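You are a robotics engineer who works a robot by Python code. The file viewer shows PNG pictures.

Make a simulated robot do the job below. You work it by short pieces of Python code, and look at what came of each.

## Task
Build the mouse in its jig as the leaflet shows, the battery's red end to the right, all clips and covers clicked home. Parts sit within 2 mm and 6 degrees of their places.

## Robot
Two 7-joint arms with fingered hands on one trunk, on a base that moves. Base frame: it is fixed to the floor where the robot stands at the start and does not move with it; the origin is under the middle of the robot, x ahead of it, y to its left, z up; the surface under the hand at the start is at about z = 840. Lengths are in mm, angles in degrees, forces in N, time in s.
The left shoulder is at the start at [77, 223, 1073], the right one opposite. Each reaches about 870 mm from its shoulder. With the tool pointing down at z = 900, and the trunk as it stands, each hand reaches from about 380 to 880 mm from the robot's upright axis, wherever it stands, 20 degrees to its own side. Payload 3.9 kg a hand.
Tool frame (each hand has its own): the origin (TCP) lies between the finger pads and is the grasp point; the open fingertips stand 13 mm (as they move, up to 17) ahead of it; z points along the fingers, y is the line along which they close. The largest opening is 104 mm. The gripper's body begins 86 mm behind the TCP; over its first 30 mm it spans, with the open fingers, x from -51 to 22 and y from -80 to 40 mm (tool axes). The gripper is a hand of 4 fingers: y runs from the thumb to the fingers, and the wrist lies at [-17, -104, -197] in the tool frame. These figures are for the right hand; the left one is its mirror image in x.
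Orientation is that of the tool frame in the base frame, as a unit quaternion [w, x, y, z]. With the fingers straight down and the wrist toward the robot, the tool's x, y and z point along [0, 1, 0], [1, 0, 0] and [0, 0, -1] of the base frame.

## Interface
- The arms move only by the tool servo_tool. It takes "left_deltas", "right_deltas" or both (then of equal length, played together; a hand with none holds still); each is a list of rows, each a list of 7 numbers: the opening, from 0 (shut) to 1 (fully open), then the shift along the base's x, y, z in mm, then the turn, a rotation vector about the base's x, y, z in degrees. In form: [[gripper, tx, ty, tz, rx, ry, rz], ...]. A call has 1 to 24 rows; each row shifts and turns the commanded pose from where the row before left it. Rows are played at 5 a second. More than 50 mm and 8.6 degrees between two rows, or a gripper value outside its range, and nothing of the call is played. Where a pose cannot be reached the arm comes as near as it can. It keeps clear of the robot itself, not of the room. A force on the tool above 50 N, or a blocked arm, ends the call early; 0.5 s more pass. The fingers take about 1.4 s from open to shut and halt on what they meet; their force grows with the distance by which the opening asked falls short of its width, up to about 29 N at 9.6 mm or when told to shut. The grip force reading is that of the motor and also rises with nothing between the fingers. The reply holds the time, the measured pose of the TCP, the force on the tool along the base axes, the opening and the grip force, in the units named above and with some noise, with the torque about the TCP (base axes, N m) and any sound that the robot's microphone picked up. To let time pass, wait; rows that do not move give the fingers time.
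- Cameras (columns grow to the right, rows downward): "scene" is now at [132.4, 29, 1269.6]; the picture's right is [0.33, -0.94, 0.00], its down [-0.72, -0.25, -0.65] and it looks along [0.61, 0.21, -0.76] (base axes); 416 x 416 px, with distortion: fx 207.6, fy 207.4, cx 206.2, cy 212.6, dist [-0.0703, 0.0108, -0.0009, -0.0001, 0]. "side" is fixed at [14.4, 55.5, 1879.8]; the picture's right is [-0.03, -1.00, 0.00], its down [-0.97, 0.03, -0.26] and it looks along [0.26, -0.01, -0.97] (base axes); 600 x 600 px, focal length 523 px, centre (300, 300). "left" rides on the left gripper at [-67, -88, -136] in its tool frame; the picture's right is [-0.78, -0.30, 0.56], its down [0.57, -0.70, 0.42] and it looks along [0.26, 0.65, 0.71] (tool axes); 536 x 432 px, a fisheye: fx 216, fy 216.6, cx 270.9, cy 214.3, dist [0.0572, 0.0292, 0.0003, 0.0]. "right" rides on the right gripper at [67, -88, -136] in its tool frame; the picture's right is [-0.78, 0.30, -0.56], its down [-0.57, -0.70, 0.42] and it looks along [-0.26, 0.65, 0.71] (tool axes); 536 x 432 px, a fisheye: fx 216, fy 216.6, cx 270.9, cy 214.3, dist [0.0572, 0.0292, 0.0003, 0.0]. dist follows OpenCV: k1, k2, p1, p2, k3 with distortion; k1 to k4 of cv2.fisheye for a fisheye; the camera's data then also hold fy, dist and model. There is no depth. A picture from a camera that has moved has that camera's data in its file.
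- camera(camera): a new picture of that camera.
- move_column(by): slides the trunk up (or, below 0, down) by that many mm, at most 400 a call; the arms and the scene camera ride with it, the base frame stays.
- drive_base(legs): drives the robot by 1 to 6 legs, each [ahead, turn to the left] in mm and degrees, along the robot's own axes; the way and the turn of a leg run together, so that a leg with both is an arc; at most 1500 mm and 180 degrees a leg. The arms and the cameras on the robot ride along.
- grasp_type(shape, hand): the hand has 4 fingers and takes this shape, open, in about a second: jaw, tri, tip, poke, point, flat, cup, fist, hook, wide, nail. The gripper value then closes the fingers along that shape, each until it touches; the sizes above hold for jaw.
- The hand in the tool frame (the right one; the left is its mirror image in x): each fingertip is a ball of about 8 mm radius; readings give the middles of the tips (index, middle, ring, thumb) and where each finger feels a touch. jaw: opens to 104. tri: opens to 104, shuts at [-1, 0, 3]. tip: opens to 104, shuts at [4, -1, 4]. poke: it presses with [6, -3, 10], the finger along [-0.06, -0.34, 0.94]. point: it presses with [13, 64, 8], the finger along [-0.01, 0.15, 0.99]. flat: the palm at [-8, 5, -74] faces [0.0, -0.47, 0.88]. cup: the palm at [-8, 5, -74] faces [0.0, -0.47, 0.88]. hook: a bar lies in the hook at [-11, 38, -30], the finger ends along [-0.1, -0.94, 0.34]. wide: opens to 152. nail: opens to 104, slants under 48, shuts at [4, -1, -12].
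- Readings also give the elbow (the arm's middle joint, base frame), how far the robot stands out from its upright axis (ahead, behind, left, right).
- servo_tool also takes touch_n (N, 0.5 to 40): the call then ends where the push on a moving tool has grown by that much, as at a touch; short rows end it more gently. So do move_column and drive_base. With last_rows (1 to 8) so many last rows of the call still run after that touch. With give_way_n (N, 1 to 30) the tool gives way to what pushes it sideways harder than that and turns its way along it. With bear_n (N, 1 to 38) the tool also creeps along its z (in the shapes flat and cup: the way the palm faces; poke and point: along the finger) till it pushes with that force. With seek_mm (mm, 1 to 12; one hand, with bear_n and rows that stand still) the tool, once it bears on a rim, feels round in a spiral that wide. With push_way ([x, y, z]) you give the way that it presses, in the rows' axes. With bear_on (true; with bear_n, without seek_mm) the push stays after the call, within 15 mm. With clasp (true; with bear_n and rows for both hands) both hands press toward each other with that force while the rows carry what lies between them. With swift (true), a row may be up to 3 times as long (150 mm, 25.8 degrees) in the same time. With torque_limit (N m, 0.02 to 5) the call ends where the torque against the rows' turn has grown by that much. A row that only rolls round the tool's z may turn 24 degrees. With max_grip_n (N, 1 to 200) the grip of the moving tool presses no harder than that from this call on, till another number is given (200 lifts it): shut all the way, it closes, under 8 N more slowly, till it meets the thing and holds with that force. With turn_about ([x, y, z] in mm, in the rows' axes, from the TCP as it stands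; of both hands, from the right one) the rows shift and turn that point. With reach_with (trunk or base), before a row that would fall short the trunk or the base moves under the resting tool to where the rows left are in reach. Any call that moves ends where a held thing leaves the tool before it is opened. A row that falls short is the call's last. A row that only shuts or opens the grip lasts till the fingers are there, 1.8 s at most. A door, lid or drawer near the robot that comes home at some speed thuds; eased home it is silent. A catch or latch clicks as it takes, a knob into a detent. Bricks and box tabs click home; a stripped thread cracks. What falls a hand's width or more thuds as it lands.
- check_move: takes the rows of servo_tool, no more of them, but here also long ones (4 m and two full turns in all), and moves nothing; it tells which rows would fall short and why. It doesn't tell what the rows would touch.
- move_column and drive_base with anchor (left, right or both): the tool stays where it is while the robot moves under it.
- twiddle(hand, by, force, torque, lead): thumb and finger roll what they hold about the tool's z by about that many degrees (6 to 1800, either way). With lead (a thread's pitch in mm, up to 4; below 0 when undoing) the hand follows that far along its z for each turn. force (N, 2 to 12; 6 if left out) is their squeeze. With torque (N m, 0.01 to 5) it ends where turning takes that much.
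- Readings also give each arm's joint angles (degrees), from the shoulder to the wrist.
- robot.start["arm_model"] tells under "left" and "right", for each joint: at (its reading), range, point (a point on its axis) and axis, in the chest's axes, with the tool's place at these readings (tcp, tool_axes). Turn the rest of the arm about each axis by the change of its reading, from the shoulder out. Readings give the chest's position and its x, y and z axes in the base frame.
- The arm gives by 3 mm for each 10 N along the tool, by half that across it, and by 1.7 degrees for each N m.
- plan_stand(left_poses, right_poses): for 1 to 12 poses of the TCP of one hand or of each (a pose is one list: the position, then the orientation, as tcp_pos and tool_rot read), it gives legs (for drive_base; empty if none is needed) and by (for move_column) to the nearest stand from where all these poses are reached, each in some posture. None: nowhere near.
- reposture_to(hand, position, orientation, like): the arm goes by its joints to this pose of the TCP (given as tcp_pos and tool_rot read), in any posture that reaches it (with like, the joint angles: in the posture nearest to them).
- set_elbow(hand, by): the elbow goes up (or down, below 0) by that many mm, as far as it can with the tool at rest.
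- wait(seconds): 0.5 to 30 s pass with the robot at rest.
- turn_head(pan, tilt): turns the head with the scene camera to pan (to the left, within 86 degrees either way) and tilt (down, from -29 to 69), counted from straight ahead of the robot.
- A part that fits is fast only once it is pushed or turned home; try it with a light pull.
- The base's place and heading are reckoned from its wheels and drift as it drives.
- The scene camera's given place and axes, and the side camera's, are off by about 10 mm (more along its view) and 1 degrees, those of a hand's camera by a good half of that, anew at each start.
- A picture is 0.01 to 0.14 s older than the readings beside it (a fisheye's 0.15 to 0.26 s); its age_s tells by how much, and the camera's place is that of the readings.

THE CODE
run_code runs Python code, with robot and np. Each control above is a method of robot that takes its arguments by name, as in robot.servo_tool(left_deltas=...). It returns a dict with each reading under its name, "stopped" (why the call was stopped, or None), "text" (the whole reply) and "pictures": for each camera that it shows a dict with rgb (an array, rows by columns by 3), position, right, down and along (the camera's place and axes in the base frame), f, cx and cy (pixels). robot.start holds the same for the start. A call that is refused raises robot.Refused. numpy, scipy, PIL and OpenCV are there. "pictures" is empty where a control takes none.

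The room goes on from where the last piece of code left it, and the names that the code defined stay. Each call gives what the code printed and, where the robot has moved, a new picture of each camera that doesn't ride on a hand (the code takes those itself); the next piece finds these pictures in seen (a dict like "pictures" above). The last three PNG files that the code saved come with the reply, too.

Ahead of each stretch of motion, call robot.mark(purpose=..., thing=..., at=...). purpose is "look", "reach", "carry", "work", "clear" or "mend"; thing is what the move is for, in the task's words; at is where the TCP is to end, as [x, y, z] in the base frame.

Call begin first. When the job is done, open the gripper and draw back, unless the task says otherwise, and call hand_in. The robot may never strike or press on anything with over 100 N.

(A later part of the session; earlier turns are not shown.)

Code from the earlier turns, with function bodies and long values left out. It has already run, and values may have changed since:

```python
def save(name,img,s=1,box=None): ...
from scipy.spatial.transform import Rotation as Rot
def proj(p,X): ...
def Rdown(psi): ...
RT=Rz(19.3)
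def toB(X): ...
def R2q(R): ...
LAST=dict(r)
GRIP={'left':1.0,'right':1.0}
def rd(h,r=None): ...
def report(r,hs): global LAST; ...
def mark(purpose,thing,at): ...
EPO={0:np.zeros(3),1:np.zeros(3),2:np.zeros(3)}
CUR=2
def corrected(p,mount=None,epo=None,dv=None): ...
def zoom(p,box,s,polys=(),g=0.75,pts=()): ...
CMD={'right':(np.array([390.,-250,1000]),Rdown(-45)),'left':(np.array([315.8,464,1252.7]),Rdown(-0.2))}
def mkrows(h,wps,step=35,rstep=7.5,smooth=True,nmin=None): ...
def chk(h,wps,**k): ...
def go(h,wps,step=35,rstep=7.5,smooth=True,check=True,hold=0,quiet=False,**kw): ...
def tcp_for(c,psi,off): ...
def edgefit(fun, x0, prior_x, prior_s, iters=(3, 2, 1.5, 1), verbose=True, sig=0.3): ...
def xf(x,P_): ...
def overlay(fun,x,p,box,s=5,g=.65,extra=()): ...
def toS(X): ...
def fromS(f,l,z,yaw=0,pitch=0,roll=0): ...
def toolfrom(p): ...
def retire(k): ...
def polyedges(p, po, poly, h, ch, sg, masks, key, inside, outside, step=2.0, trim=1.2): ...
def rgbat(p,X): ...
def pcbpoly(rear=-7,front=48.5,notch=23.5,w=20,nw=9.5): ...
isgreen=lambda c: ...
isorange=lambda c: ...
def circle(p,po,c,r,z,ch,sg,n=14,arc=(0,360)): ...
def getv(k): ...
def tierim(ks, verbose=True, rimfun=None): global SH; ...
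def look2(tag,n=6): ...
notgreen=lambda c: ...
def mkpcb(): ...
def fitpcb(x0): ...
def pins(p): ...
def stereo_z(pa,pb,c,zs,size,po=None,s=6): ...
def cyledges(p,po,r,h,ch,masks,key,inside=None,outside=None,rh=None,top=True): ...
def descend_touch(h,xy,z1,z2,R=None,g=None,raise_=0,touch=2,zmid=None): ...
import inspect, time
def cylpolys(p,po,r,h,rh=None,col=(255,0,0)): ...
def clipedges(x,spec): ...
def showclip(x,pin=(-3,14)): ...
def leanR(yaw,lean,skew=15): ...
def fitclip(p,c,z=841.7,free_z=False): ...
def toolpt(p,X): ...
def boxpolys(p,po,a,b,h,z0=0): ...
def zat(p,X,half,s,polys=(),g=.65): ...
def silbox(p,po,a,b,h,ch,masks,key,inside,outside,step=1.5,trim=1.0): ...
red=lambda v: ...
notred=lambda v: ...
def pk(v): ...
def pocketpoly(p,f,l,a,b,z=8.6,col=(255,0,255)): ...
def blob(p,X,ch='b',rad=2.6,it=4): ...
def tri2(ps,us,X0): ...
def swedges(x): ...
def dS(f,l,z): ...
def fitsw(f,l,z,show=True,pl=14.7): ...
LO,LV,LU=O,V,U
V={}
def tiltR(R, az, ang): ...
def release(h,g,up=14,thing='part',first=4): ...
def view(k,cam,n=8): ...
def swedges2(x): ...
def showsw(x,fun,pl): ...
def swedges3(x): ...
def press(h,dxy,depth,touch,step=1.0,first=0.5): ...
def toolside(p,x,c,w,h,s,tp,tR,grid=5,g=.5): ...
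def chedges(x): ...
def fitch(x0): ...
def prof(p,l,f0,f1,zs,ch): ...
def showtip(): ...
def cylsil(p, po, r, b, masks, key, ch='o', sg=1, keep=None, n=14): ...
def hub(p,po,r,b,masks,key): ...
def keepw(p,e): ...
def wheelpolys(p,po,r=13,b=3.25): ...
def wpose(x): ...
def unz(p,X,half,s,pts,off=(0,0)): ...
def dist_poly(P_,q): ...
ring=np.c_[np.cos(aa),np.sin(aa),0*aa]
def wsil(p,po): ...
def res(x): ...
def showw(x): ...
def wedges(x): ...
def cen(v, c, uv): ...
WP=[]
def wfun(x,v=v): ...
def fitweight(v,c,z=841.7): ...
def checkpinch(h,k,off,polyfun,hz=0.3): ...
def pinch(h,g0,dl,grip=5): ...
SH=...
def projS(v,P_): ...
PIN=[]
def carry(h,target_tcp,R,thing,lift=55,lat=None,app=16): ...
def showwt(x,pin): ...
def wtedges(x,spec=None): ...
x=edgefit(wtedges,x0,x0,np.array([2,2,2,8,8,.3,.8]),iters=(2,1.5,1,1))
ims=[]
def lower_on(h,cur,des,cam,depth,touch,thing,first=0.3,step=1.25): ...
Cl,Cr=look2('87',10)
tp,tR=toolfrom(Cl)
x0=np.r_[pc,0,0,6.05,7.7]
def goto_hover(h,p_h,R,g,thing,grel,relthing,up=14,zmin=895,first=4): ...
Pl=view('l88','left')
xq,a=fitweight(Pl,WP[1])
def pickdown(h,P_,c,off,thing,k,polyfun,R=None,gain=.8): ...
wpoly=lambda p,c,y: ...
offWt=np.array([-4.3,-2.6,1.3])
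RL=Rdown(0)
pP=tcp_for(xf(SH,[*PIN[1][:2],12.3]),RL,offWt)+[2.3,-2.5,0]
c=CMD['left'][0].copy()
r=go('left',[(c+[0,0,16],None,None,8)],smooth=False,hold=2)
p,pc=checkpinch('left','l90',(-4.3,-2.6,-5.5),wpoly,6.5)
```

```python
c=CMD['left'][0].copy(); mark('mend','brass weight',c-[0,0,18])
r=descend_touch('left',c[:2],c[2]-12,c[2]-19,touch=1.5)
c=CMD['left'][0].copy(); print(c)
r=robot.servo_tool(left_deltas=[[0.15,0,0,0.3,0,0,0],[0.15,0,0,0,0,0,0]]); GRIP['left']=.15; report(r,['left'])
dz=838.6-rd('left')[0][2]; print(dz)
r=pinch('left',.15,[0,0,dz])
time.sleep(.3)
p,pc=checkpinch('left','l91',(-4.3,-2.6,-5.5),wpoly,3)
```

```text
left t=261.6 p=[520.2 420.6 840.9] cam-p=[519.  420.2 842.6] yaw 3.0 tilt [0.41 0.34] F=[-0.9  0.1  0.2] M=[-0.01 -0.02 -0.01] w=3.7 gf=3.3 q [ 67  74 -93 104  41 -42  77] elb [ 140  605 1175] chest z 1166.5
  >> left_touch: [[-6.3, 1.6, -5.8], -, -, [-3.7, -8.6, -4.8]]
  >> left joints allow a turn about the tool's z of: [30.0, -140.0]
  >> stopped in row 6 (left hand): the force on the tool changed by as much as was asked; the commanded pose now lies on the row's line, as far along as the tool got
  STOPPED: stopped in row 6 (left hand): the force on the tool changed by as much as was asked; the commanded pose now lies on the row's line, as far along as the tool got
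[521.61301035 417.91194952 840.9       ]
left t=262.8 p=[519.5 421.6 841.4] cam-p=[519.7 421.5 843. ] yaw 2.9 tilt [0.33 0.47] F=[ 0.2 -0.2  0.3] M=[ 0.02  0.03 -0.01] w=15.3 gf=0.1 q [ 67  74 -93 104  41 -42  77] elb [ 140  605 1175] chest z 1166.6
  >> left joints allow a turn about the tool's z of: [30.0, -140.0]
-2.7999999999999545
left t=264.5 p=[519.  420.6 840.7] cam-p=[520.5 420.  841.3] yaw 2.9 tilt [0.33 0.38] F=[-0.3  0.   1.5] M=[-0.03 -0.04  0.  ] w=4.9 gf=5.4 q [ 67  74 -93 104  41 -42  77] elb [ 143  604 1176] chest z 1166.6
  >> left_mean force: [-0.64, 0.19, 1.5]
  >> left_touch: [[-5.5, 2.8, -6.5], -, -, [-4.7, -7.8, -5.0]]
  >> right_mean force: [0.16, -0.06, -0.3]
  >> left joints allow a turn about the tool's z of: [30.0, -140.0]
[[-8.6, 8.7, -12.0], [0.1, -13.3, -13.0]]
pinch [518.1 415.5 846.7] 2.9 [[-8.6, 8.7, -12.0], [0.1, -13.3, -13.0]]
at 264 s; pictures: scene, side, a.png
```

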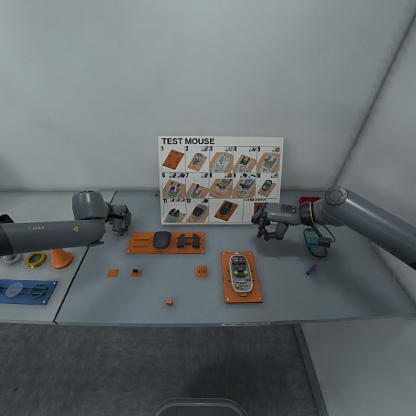

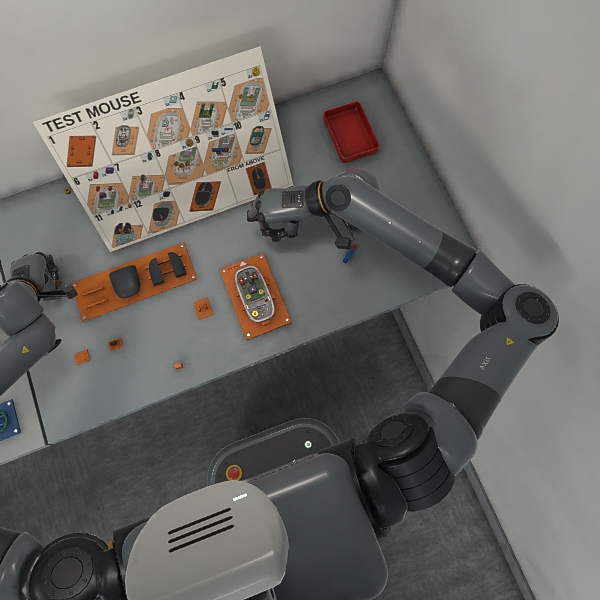

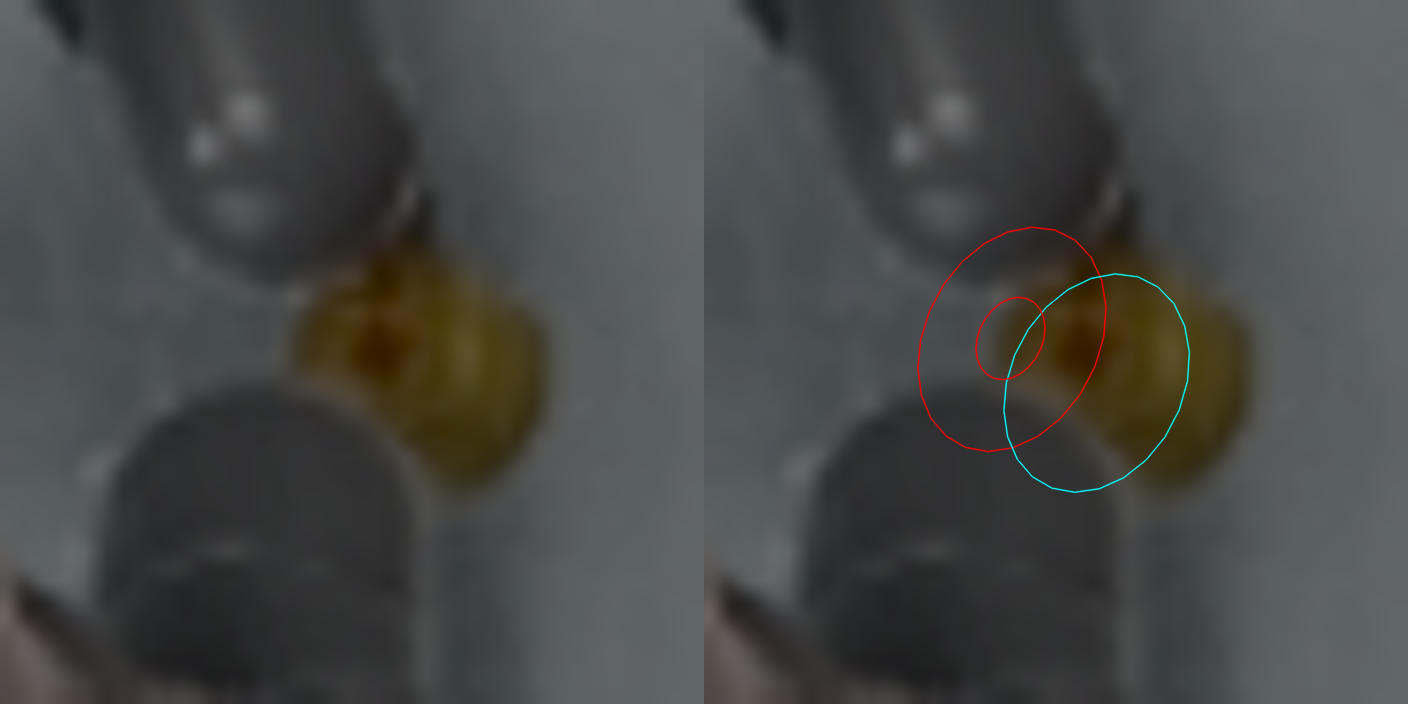

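```python
c=CMD['left'][0].copy(); mark('carry','brass weight',pP)
r=go('left',[(c+[0,0,18],None,None,9)],smooth=False,hold=2)
p,pc=checkpinch('left','l92',(-5.3,-2.6,-5.5),wpoly,6.5)
```

```text
left t=265.4 p=[519.6 420.4 858.5] cam-p=[519.4 420.8 859.3] yaw 3.0 tilt [0.38 0.41] F=[ 0.1 -0.8  0. ] M=[-0.01  0.03  0.02] w=4.7 gf=5.5 q [ 68  76 -92 106  43 -43  76] elb [ 134  606 1184] chest z 1166.5
  >> left_mean force: [-0.26, 0.18, -0.06]
  >> left_touch: [[-5.8, 2.8, -5.7], -, -, [-4.9, -8.3, -5.0]]
  >> right_mean force: [-0.06, -0.26, -0.11]
  >> left joints allow a turn about the tool's z of: [30.0, -150.0]
   cmd [521.6 417.9 856.1] out [536.0, 549.0]
pinch [517.  415.3 864.7] 3.0 [[-8.6, 8.7, -12.0], [0.1, -13.3, -13.0]]
at 265 s; pictures: scene, side, a.png
```

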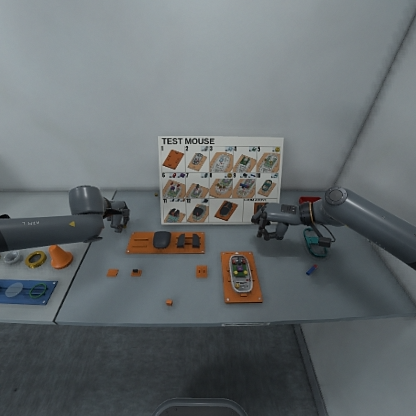

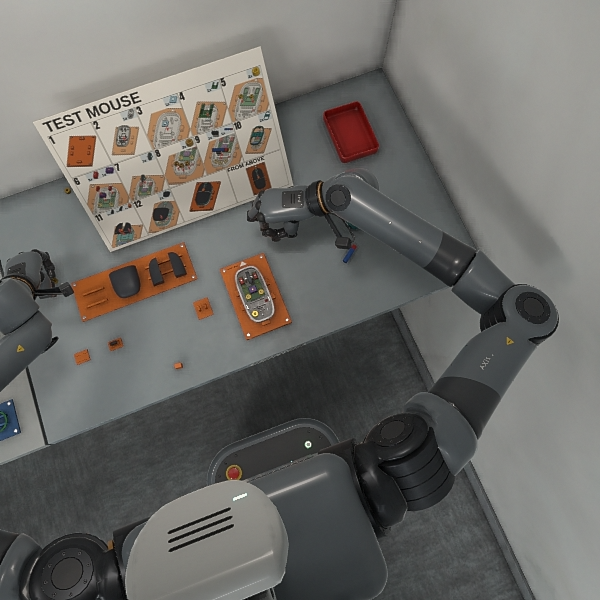

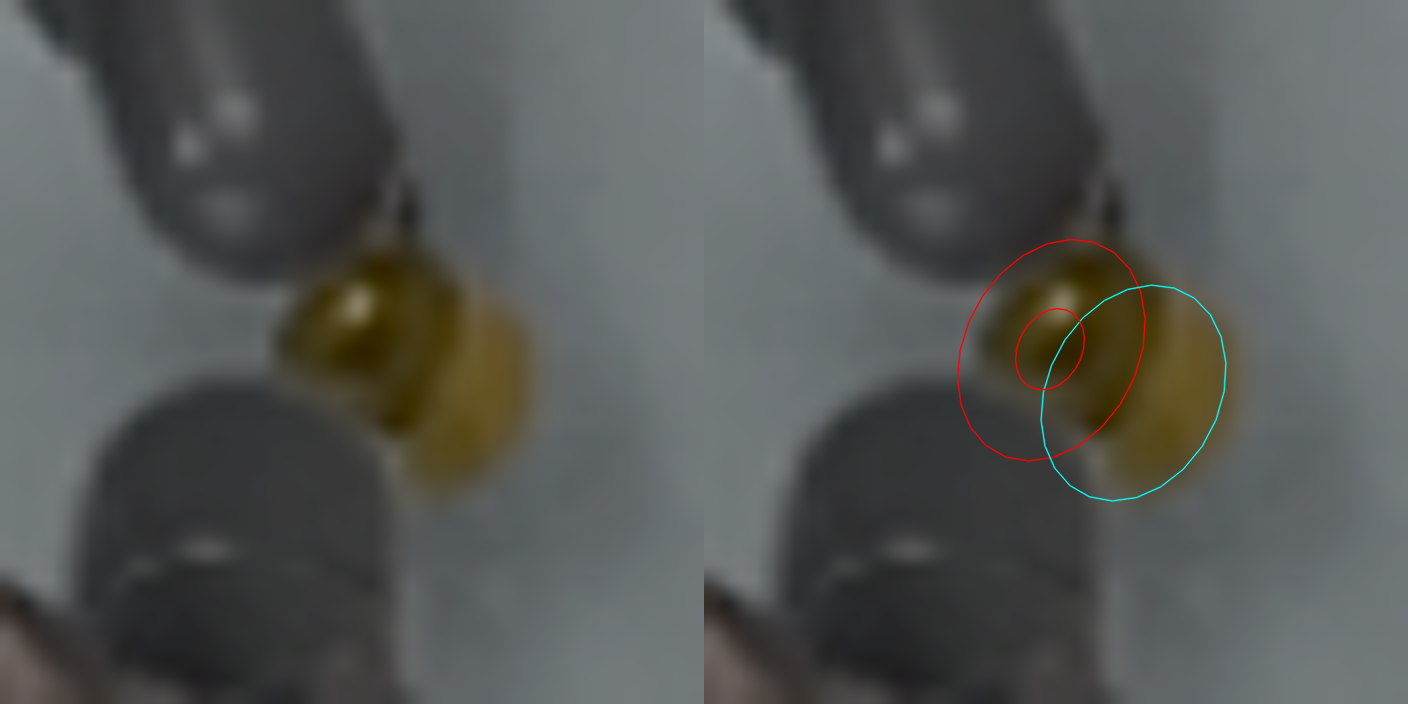

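```python
offWt=np.array([-5.8,-2.6,0.8]); RL=Rdown(0)
pP=tcp_for(xf(SH,[*PIN[1][:2],12.3]),RL,offWt)+[2.3,-2.5,-.5]
c=CMD['left'][0].copy(); d=pP-c; d[2]=0; n=d/np.linalg.norm(d)
wps=[(np.r_[(c+n*35)[:2],897],None),(np.r_[(pP-n*20)[:2],895],RL),(pP+[0,0,16],RL),(pP,RL,None,8)]
assert chk('left',wps); mark('carry','brass weight',pP); go('left',wps,hold=3)
Cl,Cr=look2('93',10)
tp,tR=toolfrom(Cl); pc=toS(tp+tR@offWt); print(pc)
x0=np.r_[pc,0,0,6.05,7.8]
x=edgefit(wtedges,x0,x0,np.array([1,1,2,8,8,.1,.2]),iters=(2,1.5,1,1)); xt=x.copy(); showwt(x,PIN[1])
ims=[]
for p in (Cl,Cr):
    c_=np.round(proj(p,xf(SH,x[:3]-[0,3,3]))).astype(int); ims.append(overlay(wtedges,x,p,np.r_[c_-32,c_+32],11,.5,[(proj(p,xf(SH,P_+ring[::6]*1.9)),(255,0,0)) for P_ in PIN]))
save('b.png',np.hstack(ims))
```

```text
17 rows: every row is in reach
left t=269.5 p=[300.9  41.2 864. ] cam-p=[299.6  40.9 863.5] yaw 0.2 tilt [0.3  0.24] F=[0.6 0.2 0.7] M=[0.   0.   0.01] w=4.4 gf=3.0 q [ 77  25 -94 120  36 -92 117] elb [ 255  399 1123] chest z 1165.1
  >> left_mean force: [-0.03, 0.01, -0.2]
  >> left_touch: [[-6.1, 2.6, -6.2], -, -, [-4.4, -7.5, -4.9]]
  >> right_mean force: [0.43, -0.15, 0.02]
  >> left joints allow a turn about the tool's z of: [90.0, -60.0]
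   cmd [303.   39.8 861.7] out [321.0, 550.0]
l93 dv [ 1.36  0.5  -0.08  0.07 -0.1  -0.01] 50 ['batt', 'sNR']
r93 dv [ 0.16 -0.    1.25 -0.13  0.11 -0.1 ] 30 ['sFR', 'sNR', 'tNR']
tie [[-1.01, 0.3, 0.72], [-0.19, -0.29, 0.01]] [30, 46, 81, 27, 64, 113] shell [1.21 0.99 0.84 0.3 ]
[-47.69  -0.1   14.48]
x [-48.2   -0.15  13.82   0.89   1.39   6.02   7.74] 
sd [0.2  0.26 0.28 1.71 1.85 0.1  0.18]
edges [(9, 9, 0.14), (6, 6, 0.29), (4, 4, 0.94), (11, 11, 0.02), (7, 7, 0.11), (3, 4, 0.01)]
at 270 s; pictures: scene, side, a.png, b.png
```

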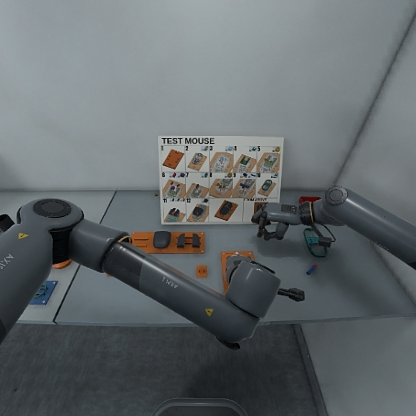

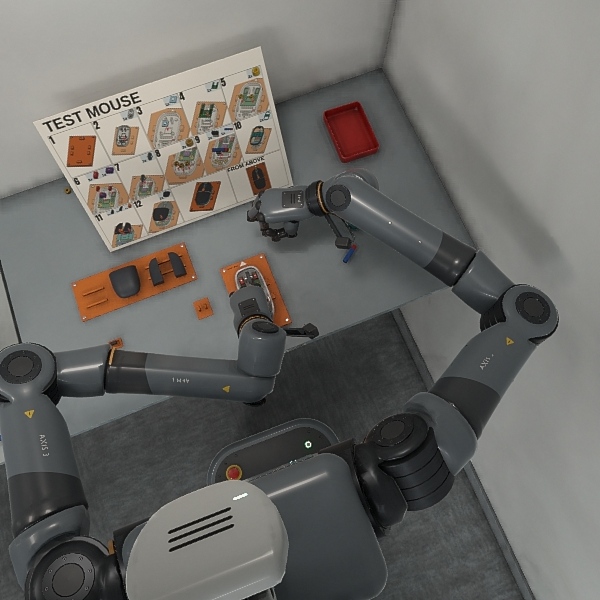

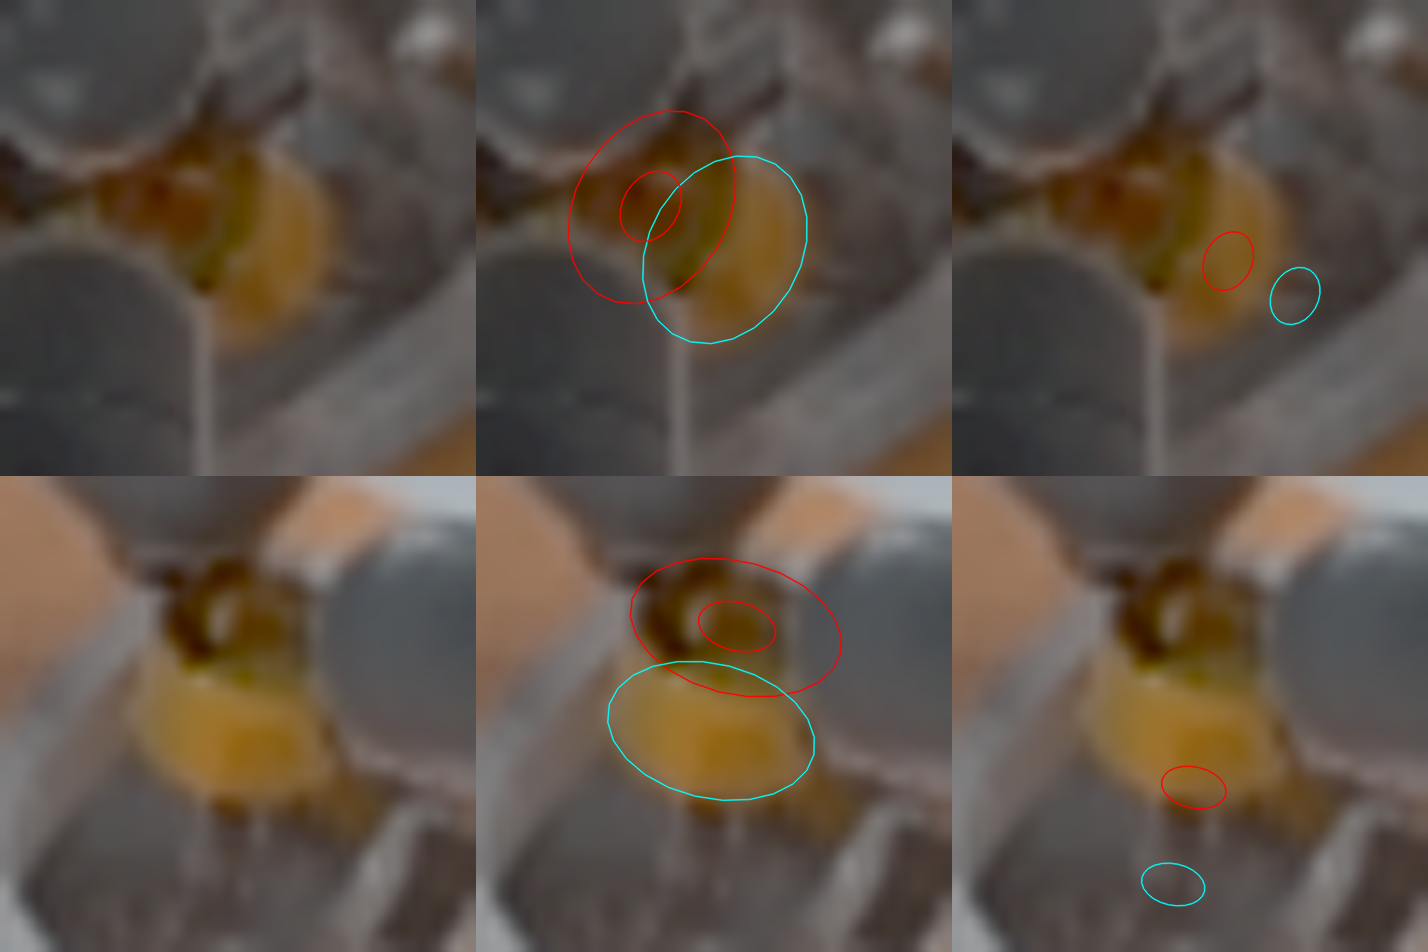

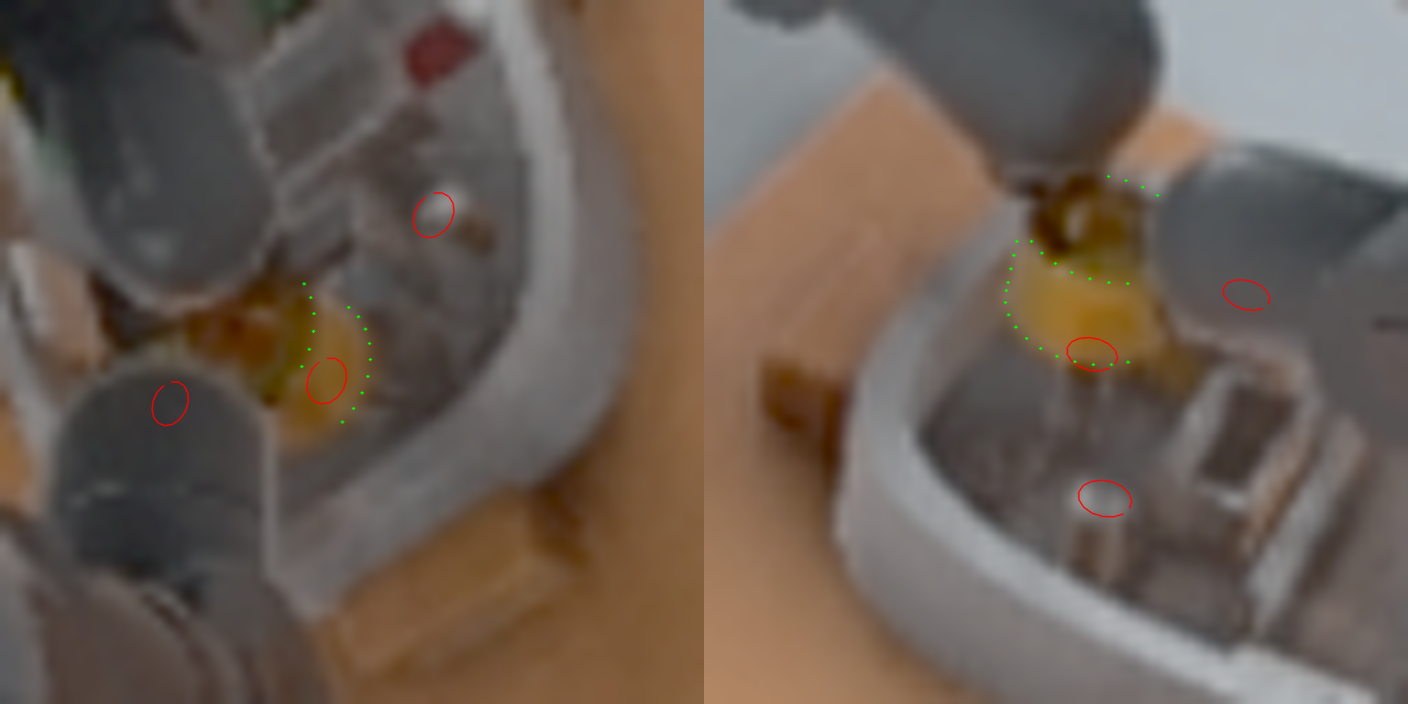

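```python
import inspect
print(CMD,GRIP)
report(LAST) if False else None
print(LAST.keys() if hasattr(LAST,'keys') else LAST)
```

```text
{'right': (array([452., -22., 911.]), array([[-0.93969262,  0.30997552,  0.14454396],
       [ 0.34202014,  0.85165074,  0.39713126],
       [ 0.        ,  0.42261826, -0.90630779]])), 'left': (array([302.96837569,  39.78740121, 861.71294274]), array([[ 0.,  1.,  0.],
       [ 1.,  0.,  0.],
       [ 0.,  0., -1.]]))} {'left': 0, 'right': 1.0}
dict_keys(['stopped', 'text', 't', 'left_tcp_pos', 'left_tool_rot', 'left_force', 'left_mean force', 'left_moment', 'left_width', 'left_grasp_force', 'left_shape', 'left_fingertips', 'left_touch', 'left_joint angles', 'left_elbow', 'right_tcp_pos', 'right_tool_rot', 'right_force', 'right_mean force', 'right_moment', 'right_width', 'right_grasp_force', 'right_shape', 'right_fingertips', 'right_joint angles', 'right_elbow', "left joints allow a turn about the tool's z of", 'trunk travel left (down, up)', 'robot x, y, heading', 'stands out', 'chest position', 'chest axes', 'head pan, tilt', 'pictures'])
at 270 s; pictures: none, as the robot has not moved
```

```python
r=lower_on('left',fromS(-48.1,-0.15,13.8),fromS(-47.25,0.1,13.3),Cl,13,2.5,'brass weight')
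print(r['text'])
Cl,Cr=look2('94')
X=fromS(-47.25,0.2,8)[:3]
save('a.png',np.hstack([zat(Cl,X,22,14),zat(Cr,X,22,14)]))
```

```text
shift [ 0.84  0.27 -0.5 ]
left t=271.9 p=[301.3  41.7 856. ] cam-p=[302.2  41.  856.8] yaw 0.2 tilt [0.33 0.3 ] F=[0.5 0.2 0.3] M=[ 0.02 -0.02 -0.03] w=3.9 gf=4.1 q [ 76  25 -95 120  35 -92 117] elb [ 251  396 1118] chest z 1165.1
  >> left_touch: [[-6.4, 2.5, -4.8], -, -, [-4.5, -9.8, -4.0]]
  >> left joints allow a turn about the tool's z of: [90.0, -60.0]
  >> stopped in row 9 (left hand): the force on the tool changed by as much as was asked; the commanded pose now lies on the row's line, as far along as the tool got
  STOPPED: stopped in row 9 (left hand): the force on the tool changed by as much as was asked; the commanded pose now lies on the row's line, as far along as the tool got
   cmd [301.3  41.7 856. ] out [321.0, 550.0]
sank -8.0
t: 271.9
left_tcp_pos: [270.6, 138.9, 856.0]
left_tool_rot: [0.0, 0.577, 0.817, 0.004]
left_force: [0.4, 0.4, 0.3]
left_moment: [0.02, -0.01, -0.03]
left_width: 3.9
left_grasp_force: 4.1
left_shape: nail
left_fingertips: [[-8.3, 7.6, -10.7], [10.6, -3.0, -54.3], [30.4, -6.3, -61.3], [0.1, -13.3, -13.0]]
left_touch: [[-6.4, 2.5, -4.8], -, -, [-4.5, -9.8, -4.0]]
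left_joint angles: [76.5, 25.1, -94.7, 119.7, 34.7, -91.9, 117.3]
left_elbow: [105.7, 457.1, 1117.9]
right_tcp_pos: [433.0, 129.2, 909.2]
right_tool_rot: [-0.004, 0.01, 0.976, 0.217]
right_force: [-0.1, 0.6, 0.5]
right_moment: [0.0, 0.0, -0.04]
right_width: 0.2
right_grasp_force: 0.1
right_shape: poke
right_fingertips: [[5.0, -10.4, -0.7], [-10.9, -2.5, -44.5], [-29.8, -6.3, -53.6], [17.5, -1.1, -34.6]]
right_joint angles: [34.2, 70.8, -37.5, 103.8, 124.4, -43.7, -56.9]
right_elbow: [189.5, -279.8, 1099.7]
left joints allow a turn about the tool's z of: [90.0, -60.0]
trunk travel left (down, up): [-618.0, 322.0]
robot x, y, heading: [-159.0, 103.2, 19.3]
stands out: [617.0, 237.0, 321.0, 550.0]
chest position: [-160.2, 101.4, 1165.1]
chest axes: [[0.9449, 0.3275, -0.0001], [-0.3275, 0.9449, 0.0001], [0.0001, -0.0001, 1.0]]
head pan, tilt: [0.0, 42.0]
stopped in row 9 (left hand): the force on the tool changed by as much as was asked; the commanded pose now lies on the row's line, as far along as the tool got
l94 dv [-1.03  1.12 -0.79  0.03 -0.06 -0.04] 53 ['batt', 'sNR']
r94 dv [ 0.16  0.09  1.1  -0.13  0.11 -0.11] 30 ['sFR', 'sNR', 'tNR']
tie [[0.63, 0.39, 0.69], [1.14, -0.24, -0.02]] [17, 51, 77, 33, 64, 118] shell [ 0.32  0.94  0.84 -0.29]
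at 272 s; pictures: scene, side, a.png
```

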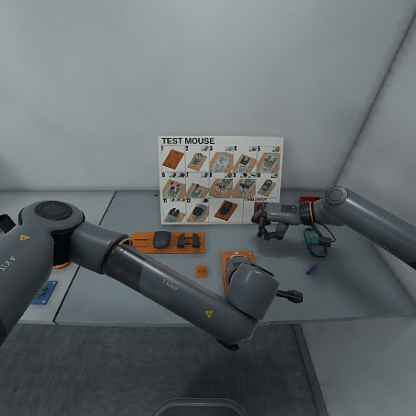

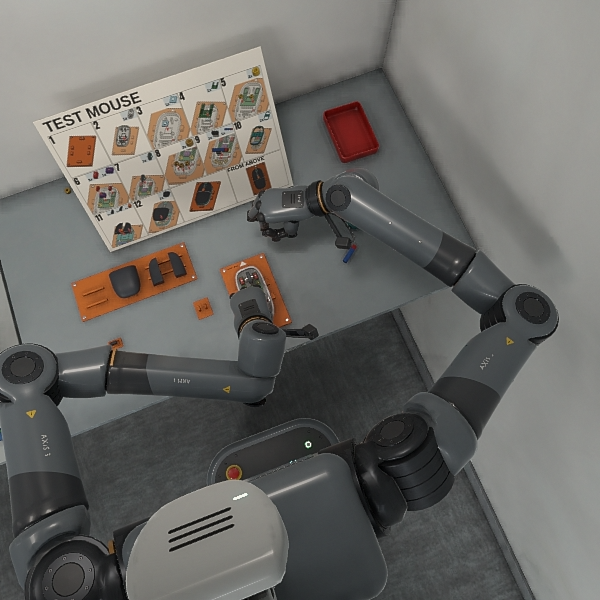

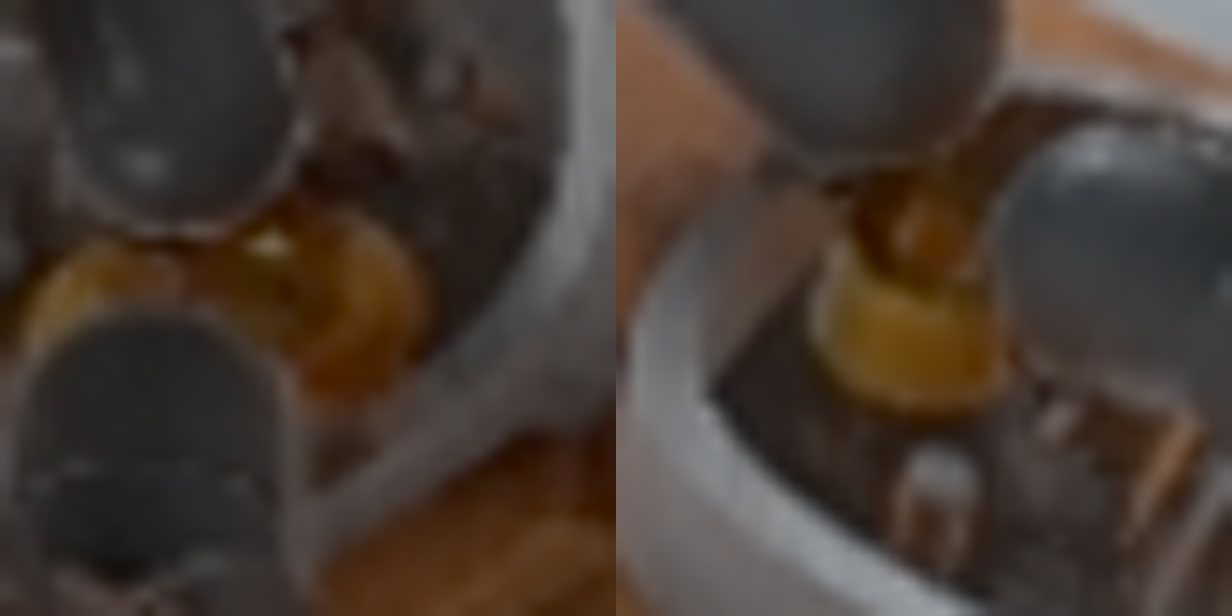

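```python
print(PIN,SH)
def wp(v,z0,i=1): return cylpolys(v,fromS(PIN[i][0],PIN[i][1],z0),6.05,0,7.8) 
```

```text
[array([-40.07334822,  14.22421466,   9.63520005]), array([-47.25308386,   0.29595622,   9.65602433]), array([-40.21864673, -13.58989714,   9.50980681])] [345.02699704  37.33212866 849.11294274   0.934219     0.           0.        ]
at 272 s; pictures: none, as the robot has not moved
```

```python
showwt(np.array([-47.25,0.3,5.8,0,0,6.05,7.8]),PIN[1])
```

```text
at 272 s; pictures: a.png
```

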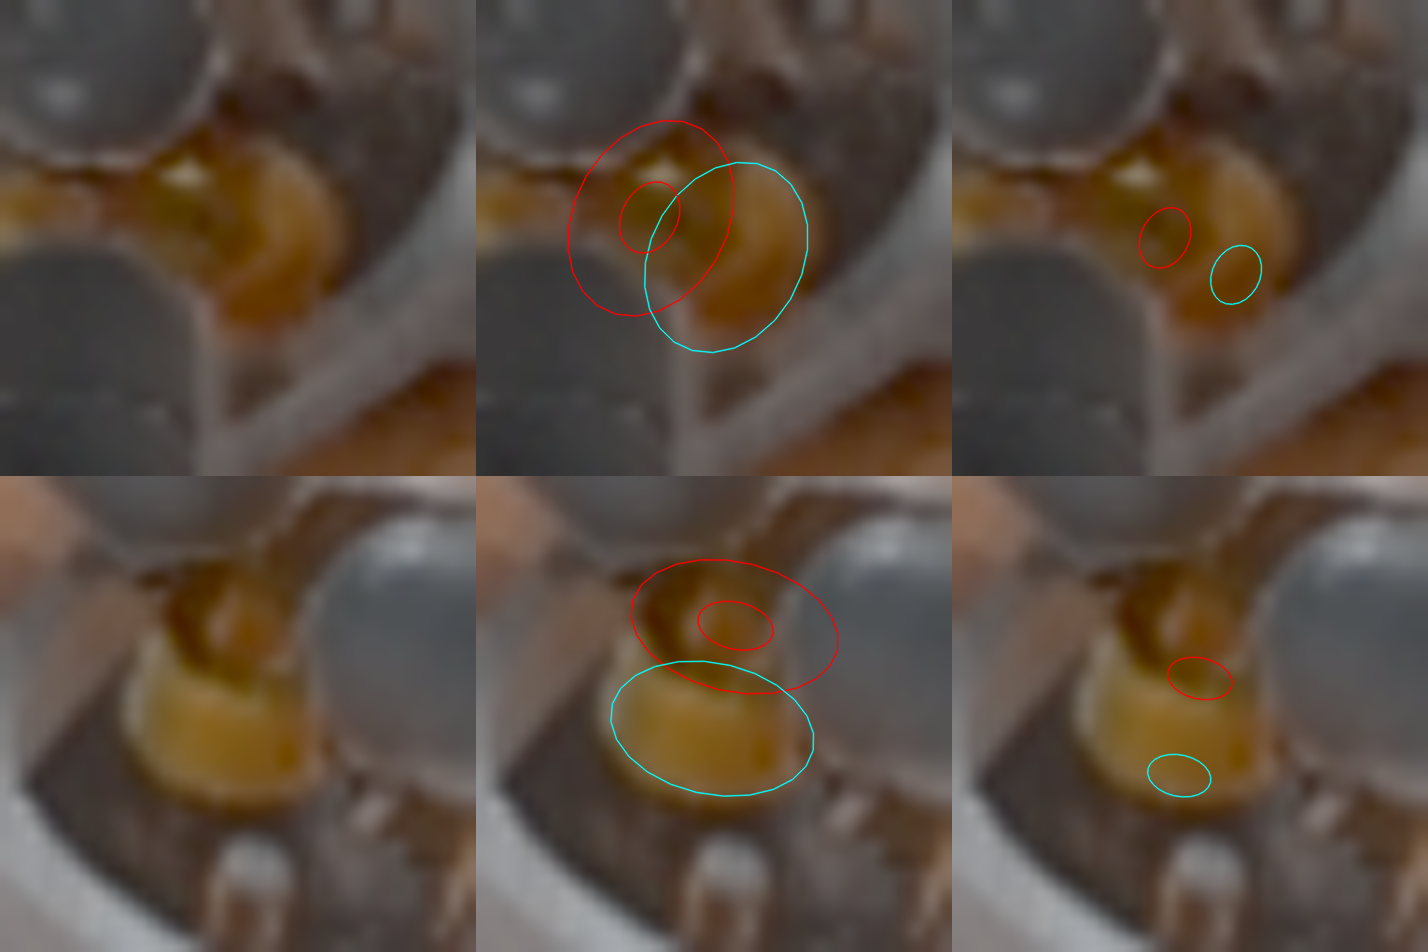

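```python
def pose7(p,R): return [float(x) for x in toB(p)]+[float(x) for x in R2q(RT@R)]
print(EPO,CUR)
def leanY(yaw,ang,skew=-10.5):
    # lean about the nail line; positive: fingers point toward tool +x
    R=Rdown(yaw); a=np.radians(yaw+skew); ax=np.array([np.cos(a),np.sin(a),0])
    return Rot.from_rotvec(np.radians(ang)*ax).as_matrix()@R
for yaw in (-30,-45,-60,-75,-90):
    for ang in (0,10,20,30,40):
        R=leanY(yaw,ang); p=tcp_for(np.r_[WP[2],846],R,[-4.5,-2,-4])
        ps=robot.plan_stand(left_poses=[pose7(p,R)])
        wr=p+R@np.array([17,-104,-197])
        print(yaw,ang,'z',np.round(R[:,2],2),'wrist',np.round(wr),round(np.linalg.norm(wr-[-39,373,1165])),ps.get('legs'),ps.get('by'))
print(ps['text'])
```

```text
{0: array([ 2.04040253, -0.42054162,  0.20872716]), 1: array([ 0.62958672, -1.40203155,  0.22065432]), 2: array([0., 0., 0.])} 2
-30 0 z [ 0.  0. -1.] wrist [ 639.  414. 1039.] 691 [[225.0, 0.0]] 0.0
-30 10 z [ 0.11  0.13 -0.98] wrist [ 617.  389. 1037.] 669 [[150.0, 0.0]] 0.0
-30 20 z [ 0.22  0.26 -0.94] wrist [ 596.  364. 1028.] 649 [[150.0, 0.0]] 0.0
-30 30 z [ 0.32  0.38 -0.87] wrist [ 576.  341. 1014.] 634 [[150.0, 0.0]] 0.0
-30 40 z [ 0.42  0.49 -0.77] wrist [558. 319. 995.] 623 [[150.0, 0.0]] 0.0
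-45 0 z [ 0.  0. -1.] wrist [ 659.  432. 1039.] 712 [[225.0, 0.0]] 0.0
-45 10 z [ 0.14  0.1  -0.98] wrist [ 632.  413. 1037.] 684 [[150.0, 0.0]] -100.0
-45 20 z [ 0.28  0.19 -0.94] wrist [ 605.  394. 1028.] 659 [[150.0, 0.0]] 0.0
-45 30 z [ 0.41  0.28 -0.87] wrist [ 580.  377. 1014.] 637 [[150.0, 0.0]] 0.0
-45 40 z [ 0.53  0.36 -0.77] wrist [557. 361. 995.] 619 [[75.0, 0.0]] -100.0
-60 0 z [ 0.  0. -1.] wrist [ 684.  444. 1039.] 737 [[225.0, 0.0]] 0.0
-60 10 z [ 0.16  0.06 -0.98] wrist [ 652.  432. 1037.] 706 [[225.0, 0.0]] 0.0
-60 20 z [ 0.32  0.11 -0.94] wrist [ 622.  422. 1028.] 676 [[150.0, 0.0]] -100.0
-60 30 z [ 0.47  0.17 -0.87] wrist [ 593.  411. 1014.] 650 [[150.0, 0.0]] 0.0
-60 40 z [ 0.61  0.21 -0.77] wrist [566. 402. 995.] 629 [[150.0, 0.0]] 0.0
-75 0 z [ 0.  0. -1.] wrist [ 711.  449. 1039.] 764 [[0.0, 18.4], [237.2, 0.0], [0.0, -18.4]] -100.0
-75 10 z [ 0.17  0.01 -0.98] wrist [ 677.  446. 1037.] 731 [[225.0, 0.0]] 0.0
-75 20 z [ 0.34  0.03 -0.94] wrist [ 645.  443. 1028.] 701 [[225.0, 0.0]] 0.0
-75 30 z [ 0.5   0.04 -0.87] wrist [ 614.  441. 1014.] 674 [[150.0, 0.0]] -100.0
-75 40 z [ 0.64  0.05 -0.77] wrist [586. 439. 995.] 651 [[150.0, 0.0]] 0.0
-90 0 z [ 0.  0. -1.] wrist [ 738.  447. 1039.] 790 [[300.0, 0.0]] 0.0
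-90 10 z [ 0.17 -0.03 -0.98] wrist [ 705.  453. 1037.] 759 [[0.0, 18.4], [237.2, 0.0], [0.0, -18.4]] -100.0
-90 20 z [ 0.34 -0.06 -0.94] wrist [ 673.  459. 1028.] 730 [[225.0, 0.0]] 0.0
-90 30 z [ 0.49 -0.09 -0.87] wrist [ 643.  464. 1014.] 704 [[225.0, 0.0]] 0.0
-90 40 z [ 0.63 -0.12 -0.77] wrist [615. 469. 995.] 683 [[150.0, 0.0]] -100.0
legs: [[150.0, 0.0]]
by: -100.0
at 272 s; pictures: scene, side
```

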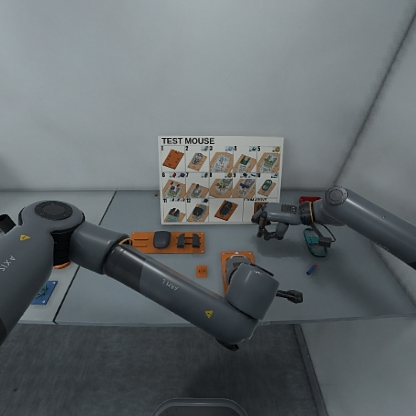

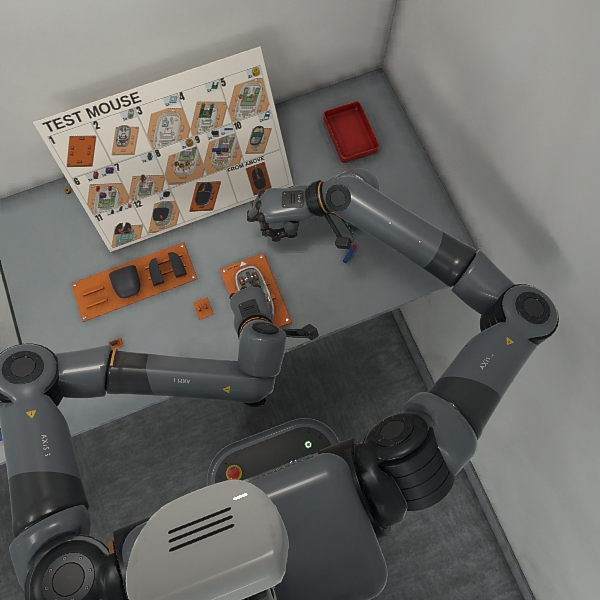

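```python
for yaw,ang in [(-30,0),(-45,0),(-30,20),(-45,20),(-45,30),(-60,30),(-45,40)]:
    R=leanY(yaw,ang); p=tcp_for(np.r_[WP[2],846],R,[-4.5,-2,-4])
    rows,_,_=mkrows('left',[(CMD['left'][0]+[0,0,50],None),(np.array([550,420,910]),R),(p,R)],step=100,rstep=20,smooth=False)
    t=robot.check_move(left_deltas=rows)['text']; print(yaw,ang,len(rows),t,'\n')
print(robot.start['arm_model']['left'])
```

```text
-30 0 8 left hand would fall short: row 8 (row 8: the arm is stretched; short by 41.0 mm and 0.0 degrees; no clear posture reaches the last pose from here; it does with the base 100.0 mm ahead and 0.0 to the left; with reach_with the robot looks for a place from which the rows are in reach)
left fingertips at the last pose, as now bent (base frame): [[568.0, 558.0, 853.0], [560.0, 579.0, 896.0], [561.0, 598.0, 903.0], [549.0, 570.0, 855.0]] 

-45 0 8 left hand would fall short: row 8 (row 8: the arm is stretched; short by 68.0 mm and 0.0 degrees; no clear posture reaches the last pose from here; it does with the base 100.0 mm ahead and 0.0 to the left and the trunk moved by -150.0; with reach_with the robot looks for a place from which the rows are in reach)
left fingertips at the last pose, as now bent (base frame): [[566.0, 556.0, 853.0], [564.0, 578.0, 896.0], [570.0, 596.0, 903.0], [551.0, 572.0, 855.0]] 

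-30 20 8 every row is in reach
left fingertips at the last pose, as now bent (base frame): [[567.0, 556.0, 852.0], [554.0, 562.0, 898.0], [553.0, 578.0, 911.0], [548.0, 567.0, 855.0]] 

-45 20 8 left hand would fall short: row 8 (row 8: the arm is stretched; short by 5.0 mm and 0.0 degrees; the last pose is in reach with the trunk moved by -50.0 mm; with reach_with the robot looks for a place from which the rows are in reach)
left fingertips at the last pose, as now bent (base frame): [[565.0, 554.0, 852.0], [554.0, 563.0, 898.0], [557.0, 579.0, 911.0], [549.0, 570.0, 855.0]] 

-45 30 8 every row is in reach
left fingertips at the last pose, as now bent (base frame): [[564.0, 553.0, 851.0], [548.0, 556.0, 897.0], [550.0, 570.0, 912.0], [548.0, 569.0, 855.0]] 

-60 30 8 every row is in reach
left fingertips at the last pose, as now bent (base frame): [[562.0, 552.0, 851.0], [547.0, 559.0, 897.0], [552.0, 572.0, 912.0], [550.0, 571.0, 855.0]] 

-45 40 8 every row is in reach
left fingertips at the last pose, as now bent (base frame): [[564.0, 553.0, 850.0], [543.0, 549.0, 894.0], [544.0, 561.0, 911.0], [547.0, 567.0, 854.0]] 

{'at': [18.64, 98.82, 30.84, 125.18, 101.49, -96.14, 44.12], 'range': [[-66.0, 170.0], [-23.0, 147.0], [-147.0, 147.0], [2.0, 144.0], [-164.0, 164.0], [-115.0, 115.0], [-172.0, 172.0]], 'point': [[69.9, 153.5, 0.1], [76.5, 222.6, 1.1], [80.5, 308.2, 15.1], [109.3, 503.2, 69.8], [176.8, 449.1, 142.6], [328.2, 332.9, 287.8], [361.3, 332.9, 243.8]], 'axis': [[0.0, -0.9553, -0.2956], [0.9475, -0.0945, 0.3054], [-0.0465, -0.9859, -0.1608], [0.7573, 0.0702, -0.6493], [-0.5056, 0.6922, -0.515], [-0.5559, -0.7179, -0.4192], [-0.602, -0.0001, 0.7985]], 'slides': [False, False, False, False, False, False, False], 'tcp': [432.6, 316.1, 91.2], 'tool_axes': [[-0.0001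, 1.0, 0.0001], [1.0, 0.0001, 0.0002], [0.0002, 0.0001, -1.0]]}
at 272 s; pictures: scene, side
```

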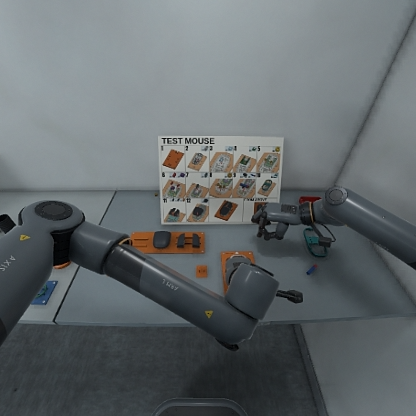

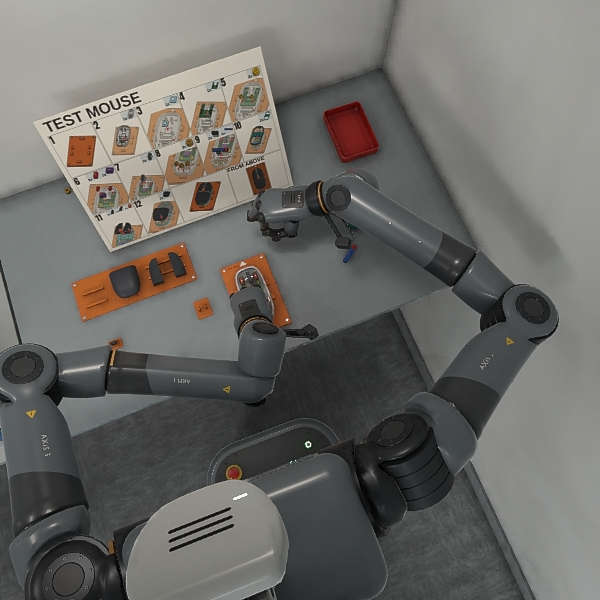

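```python
for k,v in V.items():
    if k[0]=='l' and v['position'][1]>250: print(k,np.round(v['position']),np.round(proj(corrected(v),np.r_[WP[2],845])))
print(LO,LU,LV)
```

```text
l82 [347. 351. 992.] [263.  96.]
l85 [347. 350. 972.] [256.  88.]
l88 [433. 347. 992.] [275. 116.]
l89 [435. 349. 972.] [268. 105.]
l90 [434. 347. 992.] [275. 115.]
l91 [435. 348. 976.] [269. 108.]
l92 [434. 348. 994.] [276. 116.]
[557.   97.5 841. ] [ 0. -1.  0.] [0.47768149 0.         0.87853309]
at 272 s; pictures: none, as the robot has not moved
```

```python
p=corrected(V['l88']); 
save('a.png',zoom(p,(180,0,460,220),5,[]))
p=corrected(V['l82']); 
save('b.png',zoom(p,(180,0,460,220),5,[]))
```

```text
at 272 s; pictures: a.png, b.png
```

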